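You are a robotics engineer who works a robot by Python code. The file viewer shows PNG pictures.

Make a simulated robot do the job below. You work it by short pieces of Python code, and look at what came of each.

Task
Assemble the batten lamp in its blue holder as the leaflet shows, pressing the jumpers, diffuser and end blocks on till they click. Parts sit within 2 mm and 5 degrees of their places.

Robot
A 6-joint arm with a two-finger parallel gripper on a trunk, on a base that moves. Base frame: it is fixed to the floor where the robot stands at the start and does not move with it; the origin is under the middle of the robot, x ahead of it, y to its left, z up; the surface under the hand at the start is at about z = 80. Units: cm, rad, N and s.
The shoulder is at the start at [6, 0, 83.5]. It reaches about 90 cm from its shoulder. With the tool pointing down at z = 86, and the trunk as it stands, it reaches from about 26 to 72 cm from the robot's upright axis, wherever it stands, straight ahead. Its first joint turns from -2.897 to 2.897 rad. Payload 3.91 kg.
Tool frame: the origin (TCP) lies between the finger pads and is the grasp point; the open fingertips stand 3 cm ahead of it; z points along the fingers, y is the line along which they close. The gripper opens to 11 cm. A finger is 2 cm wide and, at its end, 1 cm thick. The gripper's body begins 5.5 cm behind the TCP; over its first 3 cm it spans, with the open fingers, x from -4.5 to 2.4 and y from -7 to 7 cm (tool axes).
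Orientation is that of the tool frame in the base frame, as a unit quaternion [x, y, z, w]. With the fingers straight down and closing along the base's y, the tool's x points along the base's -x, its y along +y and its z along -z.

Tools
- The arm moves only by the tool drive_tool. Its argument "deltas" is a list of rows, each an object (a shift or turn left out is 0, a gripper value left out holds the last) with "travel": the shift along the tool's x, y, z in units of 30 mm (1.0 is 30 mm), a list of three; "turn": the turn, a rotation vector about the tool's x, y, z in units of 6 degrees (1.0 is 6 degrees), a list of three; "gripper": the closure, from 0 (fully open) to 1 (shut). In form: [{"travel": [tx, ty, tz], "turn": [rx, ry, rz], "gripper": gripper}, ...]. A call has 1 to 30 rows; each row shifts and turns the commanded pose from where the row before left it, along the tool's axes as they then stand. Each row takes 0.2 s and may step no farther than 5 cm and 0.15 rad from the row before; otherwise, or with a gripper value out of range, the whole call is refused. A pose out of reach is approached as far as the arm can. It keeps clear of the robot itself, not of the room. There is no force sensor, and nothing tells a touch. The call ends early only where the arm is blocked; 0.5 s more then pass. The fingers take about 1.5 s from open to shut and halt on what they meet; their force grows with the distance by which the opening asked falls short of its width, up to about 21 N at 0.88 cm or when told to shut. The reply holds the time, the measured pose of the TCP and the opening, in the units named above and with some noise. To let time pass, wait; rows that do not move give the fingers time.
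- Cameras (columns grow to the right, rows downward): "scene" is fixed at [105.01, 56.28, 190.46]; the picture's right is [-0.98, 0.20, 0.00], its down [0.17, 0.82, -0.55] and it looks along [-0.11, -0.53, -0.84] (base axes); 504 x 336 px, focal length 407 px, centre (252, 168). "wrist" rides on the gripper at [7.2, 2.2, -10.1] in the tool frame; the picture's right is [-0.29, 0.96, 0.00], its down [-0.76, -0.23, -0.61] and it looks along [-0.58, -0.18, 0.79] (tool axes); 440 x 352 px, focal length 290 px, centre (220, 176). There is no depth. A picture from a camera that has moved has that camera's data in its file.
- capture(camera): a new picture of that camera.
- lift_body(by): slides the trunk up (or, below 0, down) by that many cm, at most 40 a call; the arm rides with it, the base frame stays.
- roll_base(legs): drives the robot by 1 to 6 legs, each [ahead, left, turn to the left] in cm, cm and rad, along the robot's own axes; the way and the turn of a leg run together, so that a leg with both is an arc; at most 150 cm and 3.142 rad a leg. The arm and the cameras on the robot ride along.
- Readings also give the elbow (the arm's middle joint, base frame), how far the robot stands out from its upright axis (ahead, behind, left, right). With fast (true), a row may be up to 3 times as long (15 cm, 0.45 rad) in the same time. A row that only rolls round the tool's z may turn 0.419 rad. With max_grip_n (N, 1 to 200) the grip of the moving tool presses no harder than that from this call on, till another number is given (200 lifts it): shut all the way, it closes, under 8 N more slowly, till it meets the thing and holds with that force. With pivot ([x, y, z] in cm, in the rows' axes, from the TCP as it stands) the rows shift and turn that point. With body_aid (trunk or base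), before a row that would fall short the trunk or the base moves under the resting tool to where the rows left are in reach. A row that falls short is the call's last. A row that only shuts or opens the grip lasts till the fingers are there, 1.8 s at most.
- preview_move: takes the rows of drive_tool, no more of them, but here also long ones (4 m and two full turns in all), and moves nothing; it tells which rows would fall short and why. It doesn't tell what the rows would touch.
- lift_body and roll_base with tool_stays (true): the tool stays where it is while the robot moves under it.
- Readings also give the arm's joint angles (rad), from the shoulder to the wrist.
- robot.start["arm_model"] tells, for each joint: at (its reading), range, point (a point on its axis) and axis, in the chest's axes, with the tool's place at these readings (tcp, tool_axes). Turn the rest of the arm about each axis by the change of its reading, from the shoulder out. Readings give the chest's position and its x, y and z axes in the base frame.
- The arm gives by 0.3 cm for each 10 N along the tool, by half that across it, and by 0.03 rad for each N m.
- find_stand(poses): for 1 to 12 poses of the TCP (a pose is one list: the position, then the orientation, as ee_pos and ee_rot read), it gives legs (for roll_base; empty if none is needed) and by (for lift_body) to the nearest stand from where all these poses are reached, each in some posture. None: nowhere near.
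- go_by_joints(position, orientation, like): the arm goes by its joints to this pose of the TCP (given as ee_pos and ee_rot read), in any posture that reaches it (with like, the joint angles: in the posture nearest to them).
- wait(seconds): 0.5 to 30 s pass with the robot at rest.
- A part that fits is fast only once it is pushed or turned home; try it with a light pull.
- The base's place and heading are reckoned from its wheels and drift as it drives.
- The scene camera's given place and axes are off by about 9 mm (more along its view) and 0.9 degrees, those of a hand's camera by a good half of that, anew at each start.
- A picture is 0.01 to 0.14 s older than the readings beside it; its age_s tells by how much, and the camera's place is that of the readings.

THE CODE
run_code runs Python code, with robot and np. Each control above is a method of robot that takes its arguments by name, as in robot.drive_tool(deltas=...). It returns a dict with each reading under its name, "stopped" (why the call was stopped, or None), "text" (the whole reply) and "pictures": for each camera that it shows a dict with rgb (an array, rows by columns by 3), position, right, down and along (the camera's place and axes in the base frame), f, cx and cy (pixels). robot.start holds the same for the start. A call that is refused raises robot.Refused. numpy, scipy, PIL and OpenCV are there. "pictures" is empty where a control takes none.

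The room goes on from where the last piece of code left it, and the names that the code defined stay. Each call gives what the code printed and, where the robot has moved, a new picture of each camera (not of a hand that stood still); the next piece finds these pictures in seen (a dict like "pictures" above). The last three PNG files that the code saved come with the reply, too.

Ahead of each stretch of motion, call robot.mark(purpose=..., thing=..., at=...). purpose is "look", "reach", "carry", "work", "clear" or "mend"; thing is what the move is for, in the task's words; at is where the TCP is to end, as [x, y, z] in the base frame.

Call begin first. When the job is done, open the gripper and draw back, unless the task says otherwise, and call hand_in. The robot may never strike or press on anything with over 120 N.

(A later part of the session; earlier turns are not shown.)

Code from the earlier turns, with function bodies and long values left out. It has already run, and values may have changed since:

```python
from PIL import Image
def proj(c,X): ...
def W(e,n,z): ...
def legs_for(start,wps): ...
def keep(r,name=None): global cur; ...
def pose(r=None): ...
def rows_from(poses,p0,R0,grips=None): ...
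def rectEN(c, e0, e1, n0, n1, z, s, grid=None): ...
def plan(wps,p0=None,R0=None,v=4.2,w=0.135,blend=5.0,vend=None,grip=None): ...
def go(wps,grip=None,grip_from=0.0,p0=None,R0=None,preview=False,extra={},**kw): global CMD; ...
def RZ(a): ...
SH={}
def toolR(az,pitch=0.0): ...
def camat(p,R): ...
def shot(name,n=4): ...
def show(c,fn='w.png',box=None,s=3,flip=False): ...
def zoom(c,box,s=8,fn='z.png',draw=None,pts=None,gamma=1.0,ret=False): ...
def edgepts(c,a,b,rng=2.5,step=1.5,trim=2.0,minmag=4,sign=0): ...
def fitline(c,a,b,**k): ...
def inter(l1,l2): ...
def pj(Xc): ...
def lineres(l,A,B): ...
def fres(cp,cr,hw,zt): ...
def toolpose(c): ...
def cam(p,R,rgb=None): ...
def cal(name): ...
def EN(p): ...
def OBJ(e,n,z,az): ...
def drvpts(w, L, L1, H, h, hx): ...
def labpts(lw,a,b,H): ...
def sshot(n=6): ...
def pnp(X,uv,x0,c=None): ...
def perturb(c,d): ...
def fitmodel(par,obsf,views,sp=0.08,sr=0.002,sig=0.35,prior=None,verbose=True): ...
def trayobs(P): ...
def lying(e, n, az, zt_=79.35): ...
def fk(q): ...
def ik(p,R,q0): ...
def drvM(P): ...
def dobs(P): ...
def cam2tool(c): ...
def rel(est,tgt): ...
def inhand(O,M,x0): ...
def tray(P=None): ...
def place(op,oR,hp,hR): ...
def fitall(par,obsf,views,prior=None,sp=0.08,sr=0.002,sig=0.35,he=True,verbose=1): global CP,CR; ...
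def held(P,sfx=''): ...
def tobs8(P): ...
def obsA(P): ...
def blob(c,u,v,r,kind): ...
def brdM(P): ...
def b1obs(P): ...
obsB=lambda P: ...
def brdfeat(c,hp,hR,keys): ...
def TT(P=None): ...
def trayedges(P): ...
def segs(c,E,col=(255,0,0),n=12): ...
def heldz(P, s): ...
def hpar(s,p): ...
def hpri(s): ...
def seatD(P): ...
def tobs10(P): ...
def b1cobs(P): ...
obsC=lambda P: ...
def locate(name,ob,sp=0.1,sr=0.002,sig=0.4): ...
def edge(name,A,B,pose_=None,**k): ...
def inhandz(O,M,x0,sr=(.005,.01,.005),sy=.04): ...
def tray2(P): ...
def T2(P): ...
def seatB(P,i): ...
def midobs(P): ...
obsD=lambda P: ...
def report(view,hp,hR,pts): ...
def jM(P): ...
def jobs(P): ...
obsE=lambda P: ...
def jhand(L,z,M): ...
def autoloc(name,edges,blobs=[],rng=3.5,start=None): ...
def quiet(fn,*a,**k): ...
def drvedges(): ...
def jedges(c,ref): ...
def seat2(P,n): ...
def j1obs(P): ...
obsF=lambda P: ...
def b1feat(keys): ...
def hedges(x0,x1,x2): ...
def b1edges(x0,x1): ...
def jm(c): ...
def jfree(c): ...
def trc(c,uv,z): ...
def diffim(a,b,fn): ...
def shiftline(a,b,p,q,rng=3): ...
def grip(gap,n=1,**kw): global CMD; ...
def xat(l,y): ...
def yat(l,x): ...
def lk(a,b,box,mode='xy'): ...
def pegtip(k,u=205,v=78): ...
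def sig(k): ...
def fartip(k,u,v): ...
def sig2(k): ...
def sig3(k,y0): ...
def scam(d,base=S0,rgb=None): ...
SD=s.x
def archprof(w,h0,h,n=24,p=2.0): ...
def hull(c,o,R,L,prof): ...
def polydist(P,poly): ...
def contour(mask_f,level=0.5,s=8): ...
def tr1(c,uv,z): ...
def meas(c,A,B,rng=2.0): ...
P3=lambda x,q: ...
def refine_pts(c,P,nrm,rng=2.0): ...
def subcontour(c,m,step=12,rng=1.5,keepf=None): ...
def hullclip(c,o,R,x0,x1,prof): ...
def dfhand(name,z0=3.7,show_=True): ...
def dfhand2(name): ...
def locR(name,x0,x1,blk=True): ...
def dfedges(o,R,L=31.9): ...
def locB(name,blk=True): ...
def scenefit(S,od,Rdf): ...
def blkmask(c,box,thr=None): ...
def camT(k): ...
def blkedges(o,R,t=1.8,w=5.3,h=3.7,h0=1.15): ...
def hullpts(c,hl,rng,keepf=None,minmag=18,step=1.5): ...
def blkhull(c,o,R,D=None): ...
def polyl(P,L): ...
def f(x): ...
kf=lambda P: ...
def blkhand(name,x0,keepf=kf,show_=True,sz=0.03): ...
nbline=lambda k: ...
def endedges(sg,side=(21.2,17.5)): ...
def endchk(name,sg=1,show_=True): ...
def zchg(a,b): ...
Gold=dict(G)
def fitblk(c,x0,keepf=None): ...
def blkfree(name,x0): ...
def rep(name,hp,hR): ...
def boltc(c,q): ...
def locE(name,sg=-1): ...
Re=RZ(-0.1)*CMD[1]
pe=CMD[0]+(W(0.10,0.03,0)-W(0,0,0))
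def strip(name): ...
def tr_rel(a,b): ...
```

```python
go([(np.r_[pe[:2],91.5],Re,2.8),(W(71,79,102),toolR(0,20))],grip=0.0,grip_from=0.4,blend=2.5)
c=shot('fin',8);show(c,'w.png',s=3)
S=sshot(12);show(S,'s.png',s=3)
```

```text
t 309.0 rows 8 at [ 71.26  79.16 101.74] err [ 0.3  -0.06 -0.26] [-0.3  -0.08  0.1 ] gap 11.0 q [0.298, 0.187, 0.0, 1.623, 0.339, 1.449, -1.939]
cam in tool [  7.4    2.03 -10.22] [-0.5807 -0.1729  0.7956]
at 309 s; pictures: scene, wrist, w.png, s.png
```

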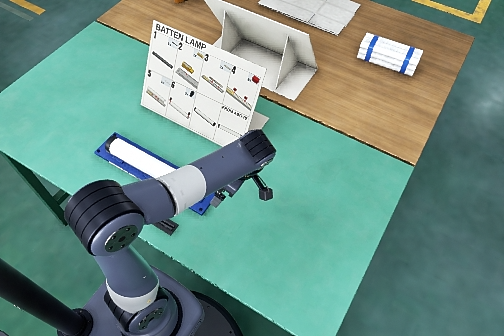

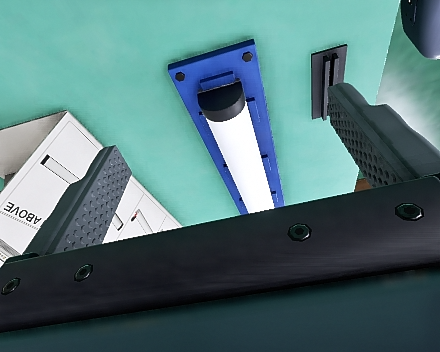

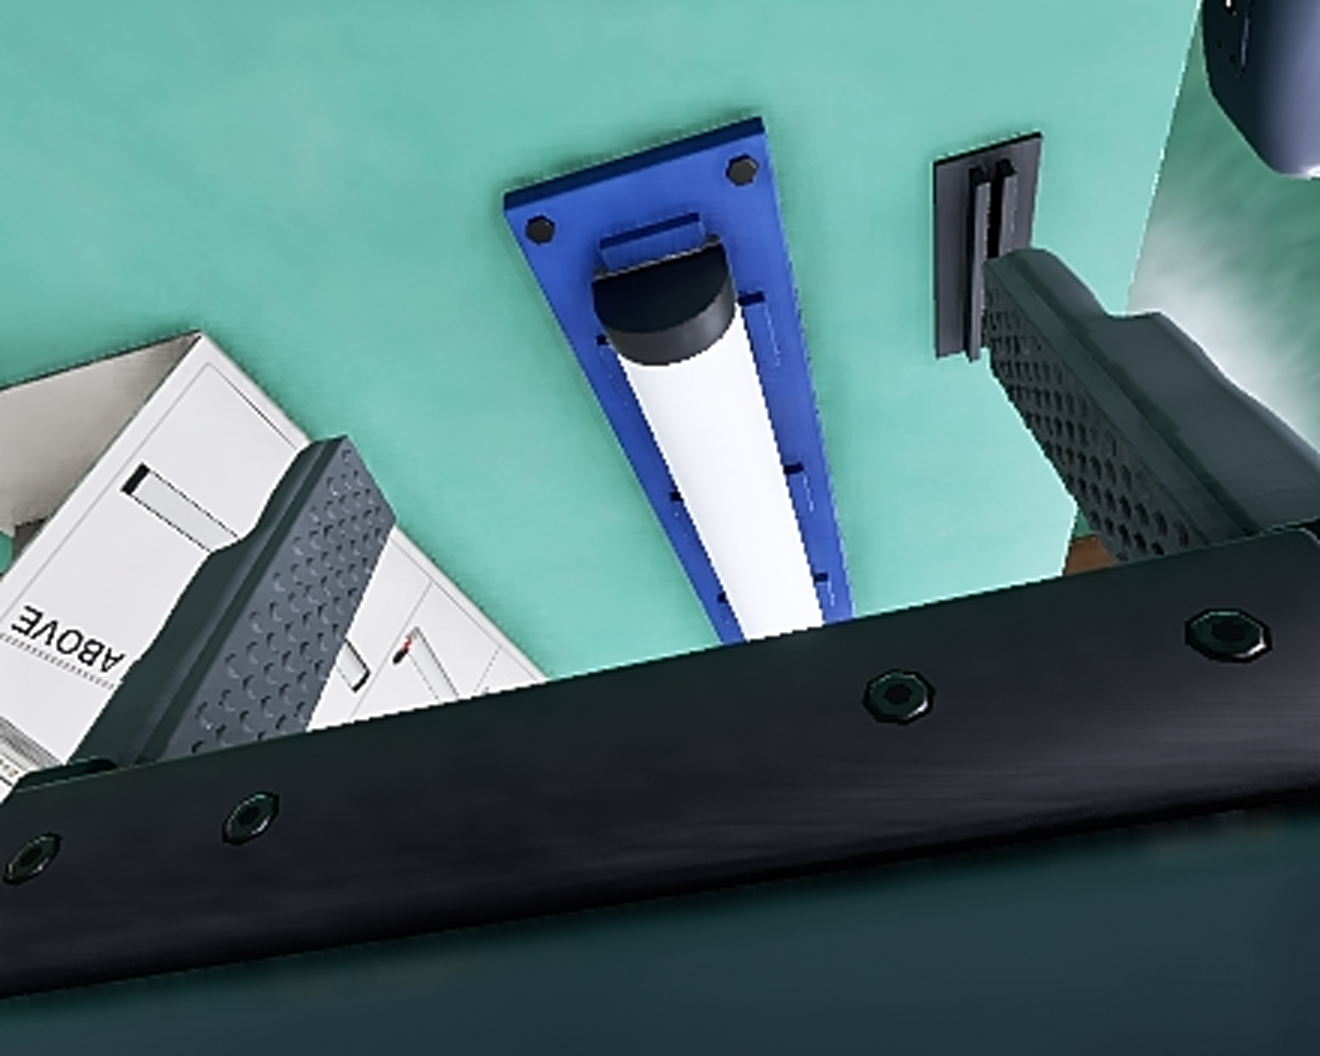

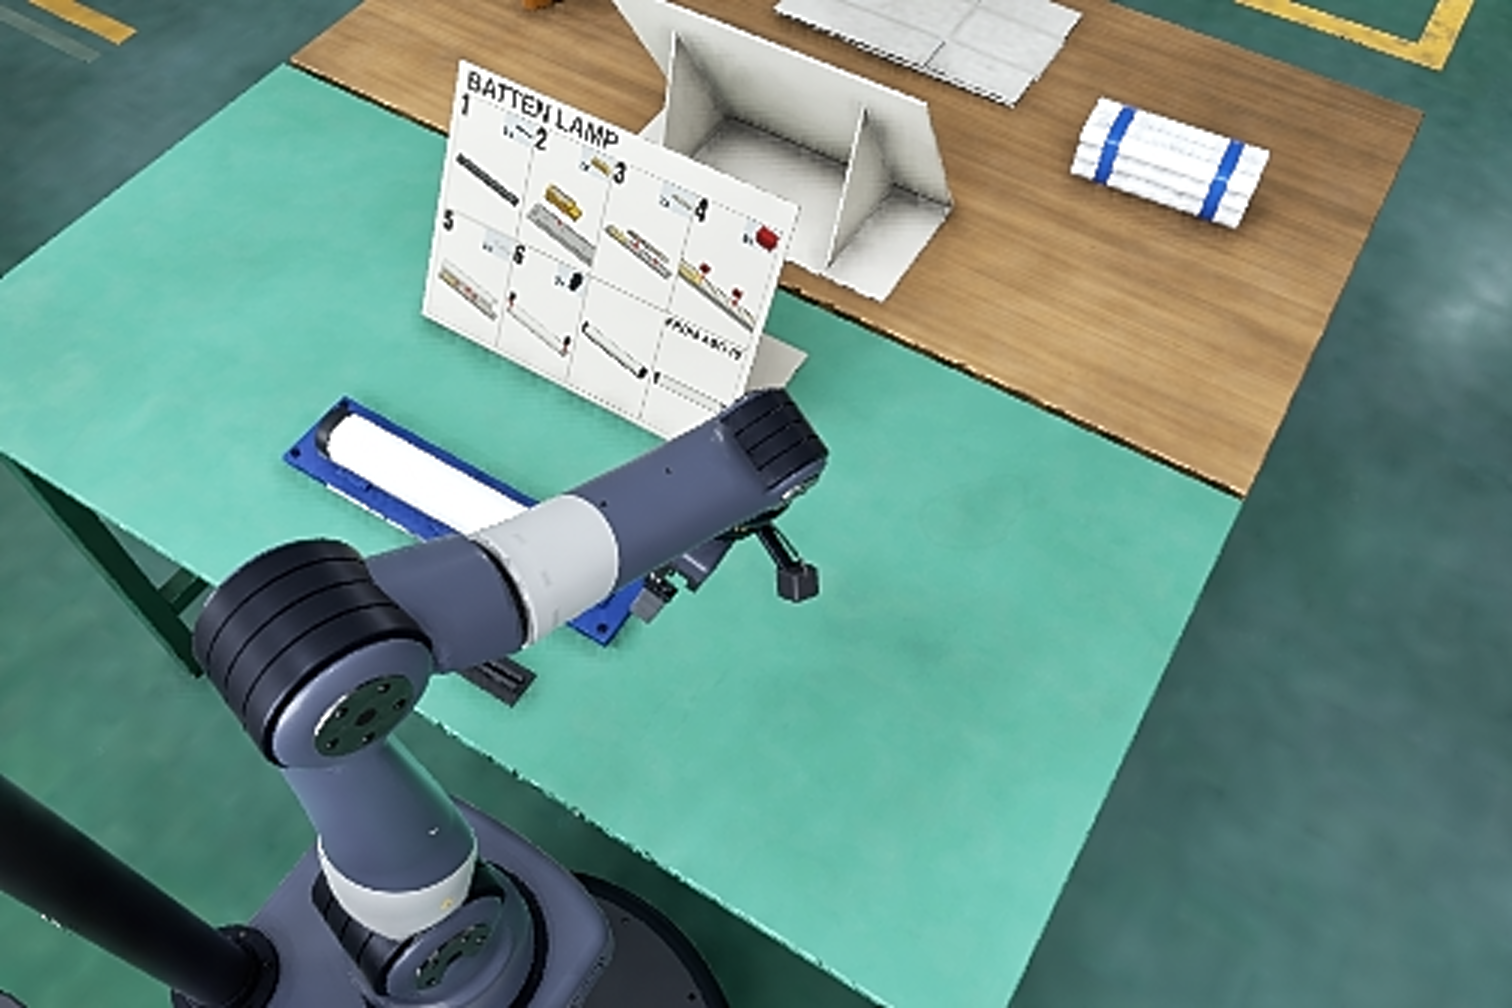

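```python
zoom(SH['fin'],(185,60,265,135),14,'a.png',gamma=0.6)
cs=scam(SD,rgb=S['rgb']);o_,R_=tray(Gold);Ho=lambda *a:o_+R_.apply(a)
dr=[(proj(cs,a),proj(cs,b)) for a,b in dfedges(Ho(0,0,0.2),R_)+blkedges(Ho(17,0,0),R_,w=5.4,h=3.8,h0=1.2)]
Image.fromarray(np.hstack([zoom(cs,(90,125,140,170),16,ret=True,gamma=0.7,draw=d_) for d_ in (None,dr)])).save('b.png')
```

```text
at 309 s; pictures: a.png, b.png
```

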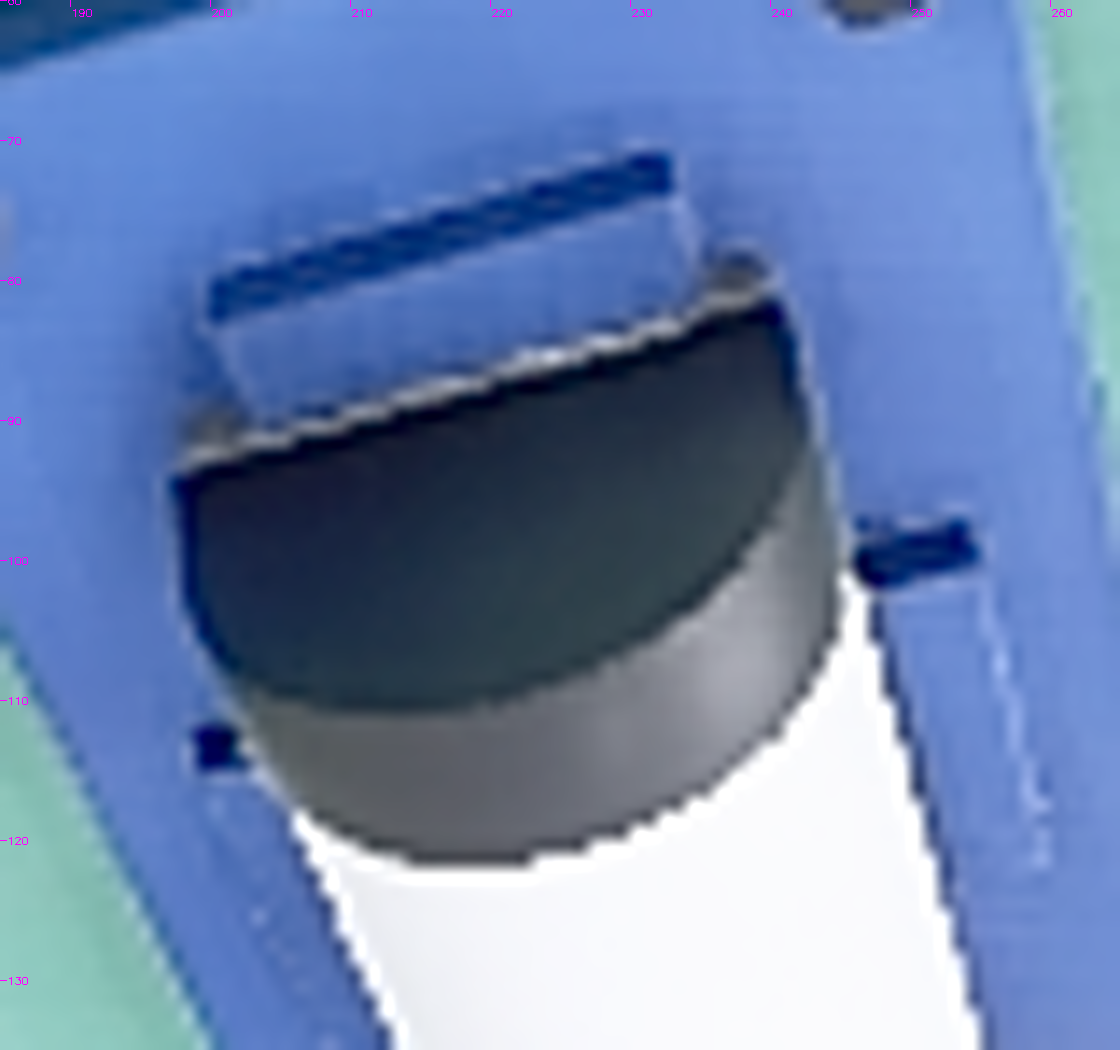

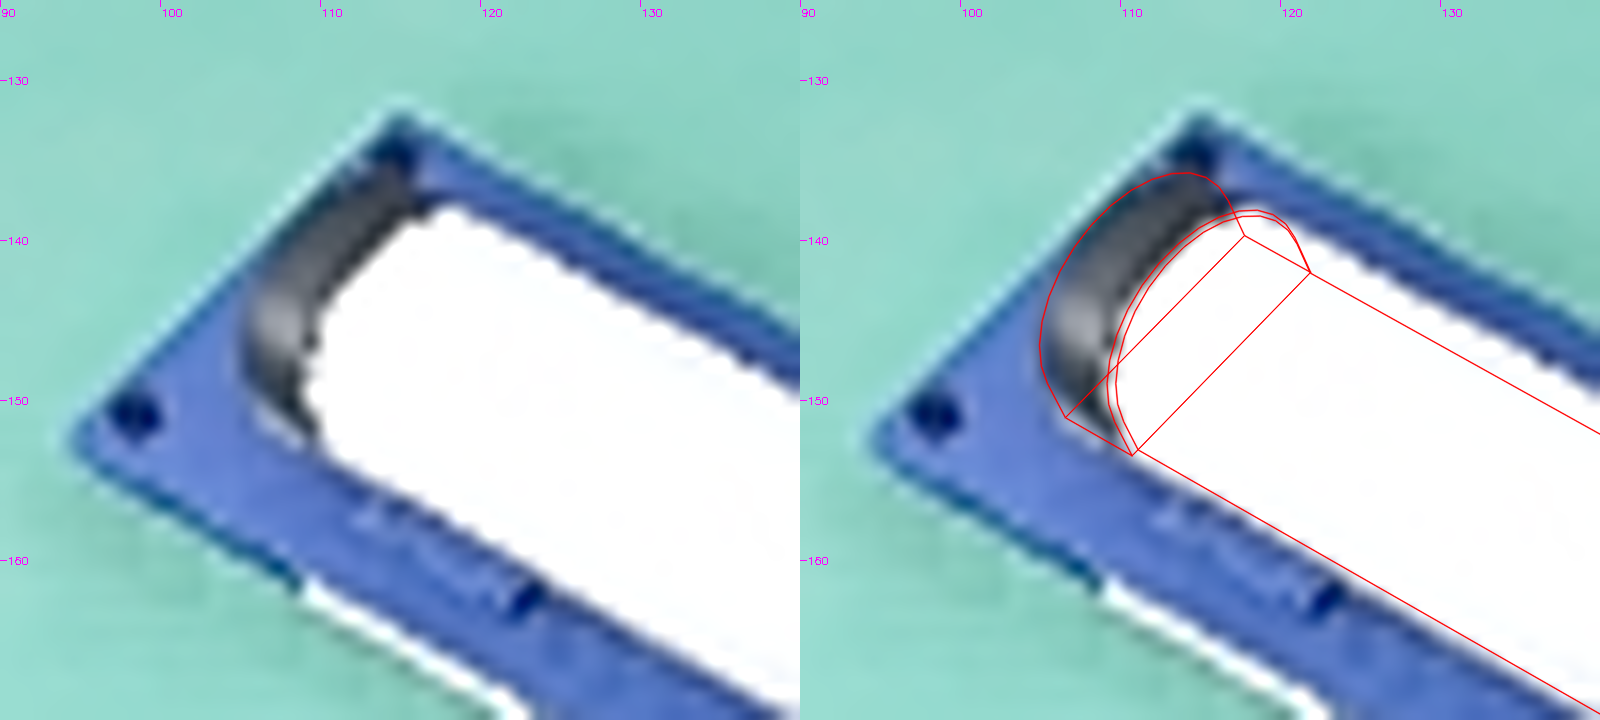

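```python
from PIL import Image
for cam in ["scene","wrist"]:
    r = robot.capture(camera=cam)
    p = r["pictures"][cam]
    im = Image.fromarray(np.asarray(p["rgb"]).astype(np.uint8))
    im = im.resize((im.width*2, im.height*2), Image.LANCZOS)
    im.save(f"final_{cam}.png")
print(r["text"][:1200])
```

```text
taken
at 309 s; pictures: final_scene.png, final_wrist.png
```

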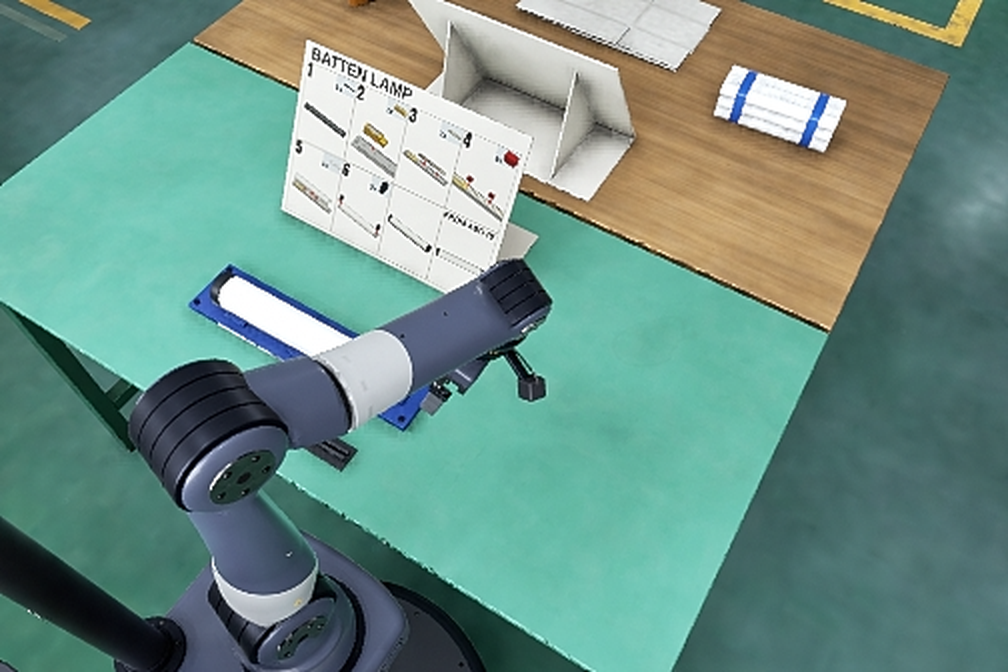

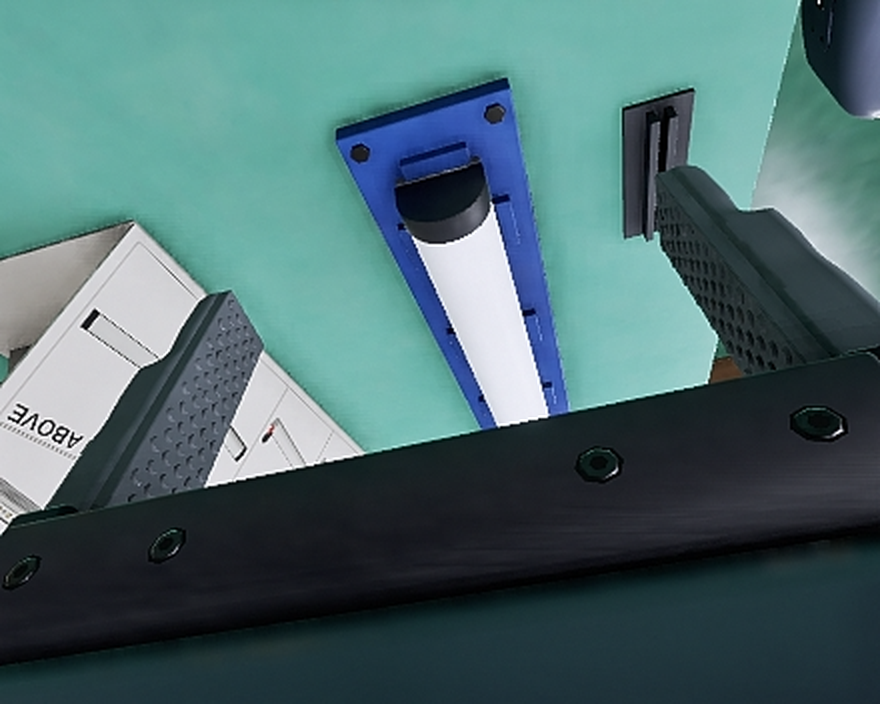

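Request:
hand_in()

```text
Handed in.
```

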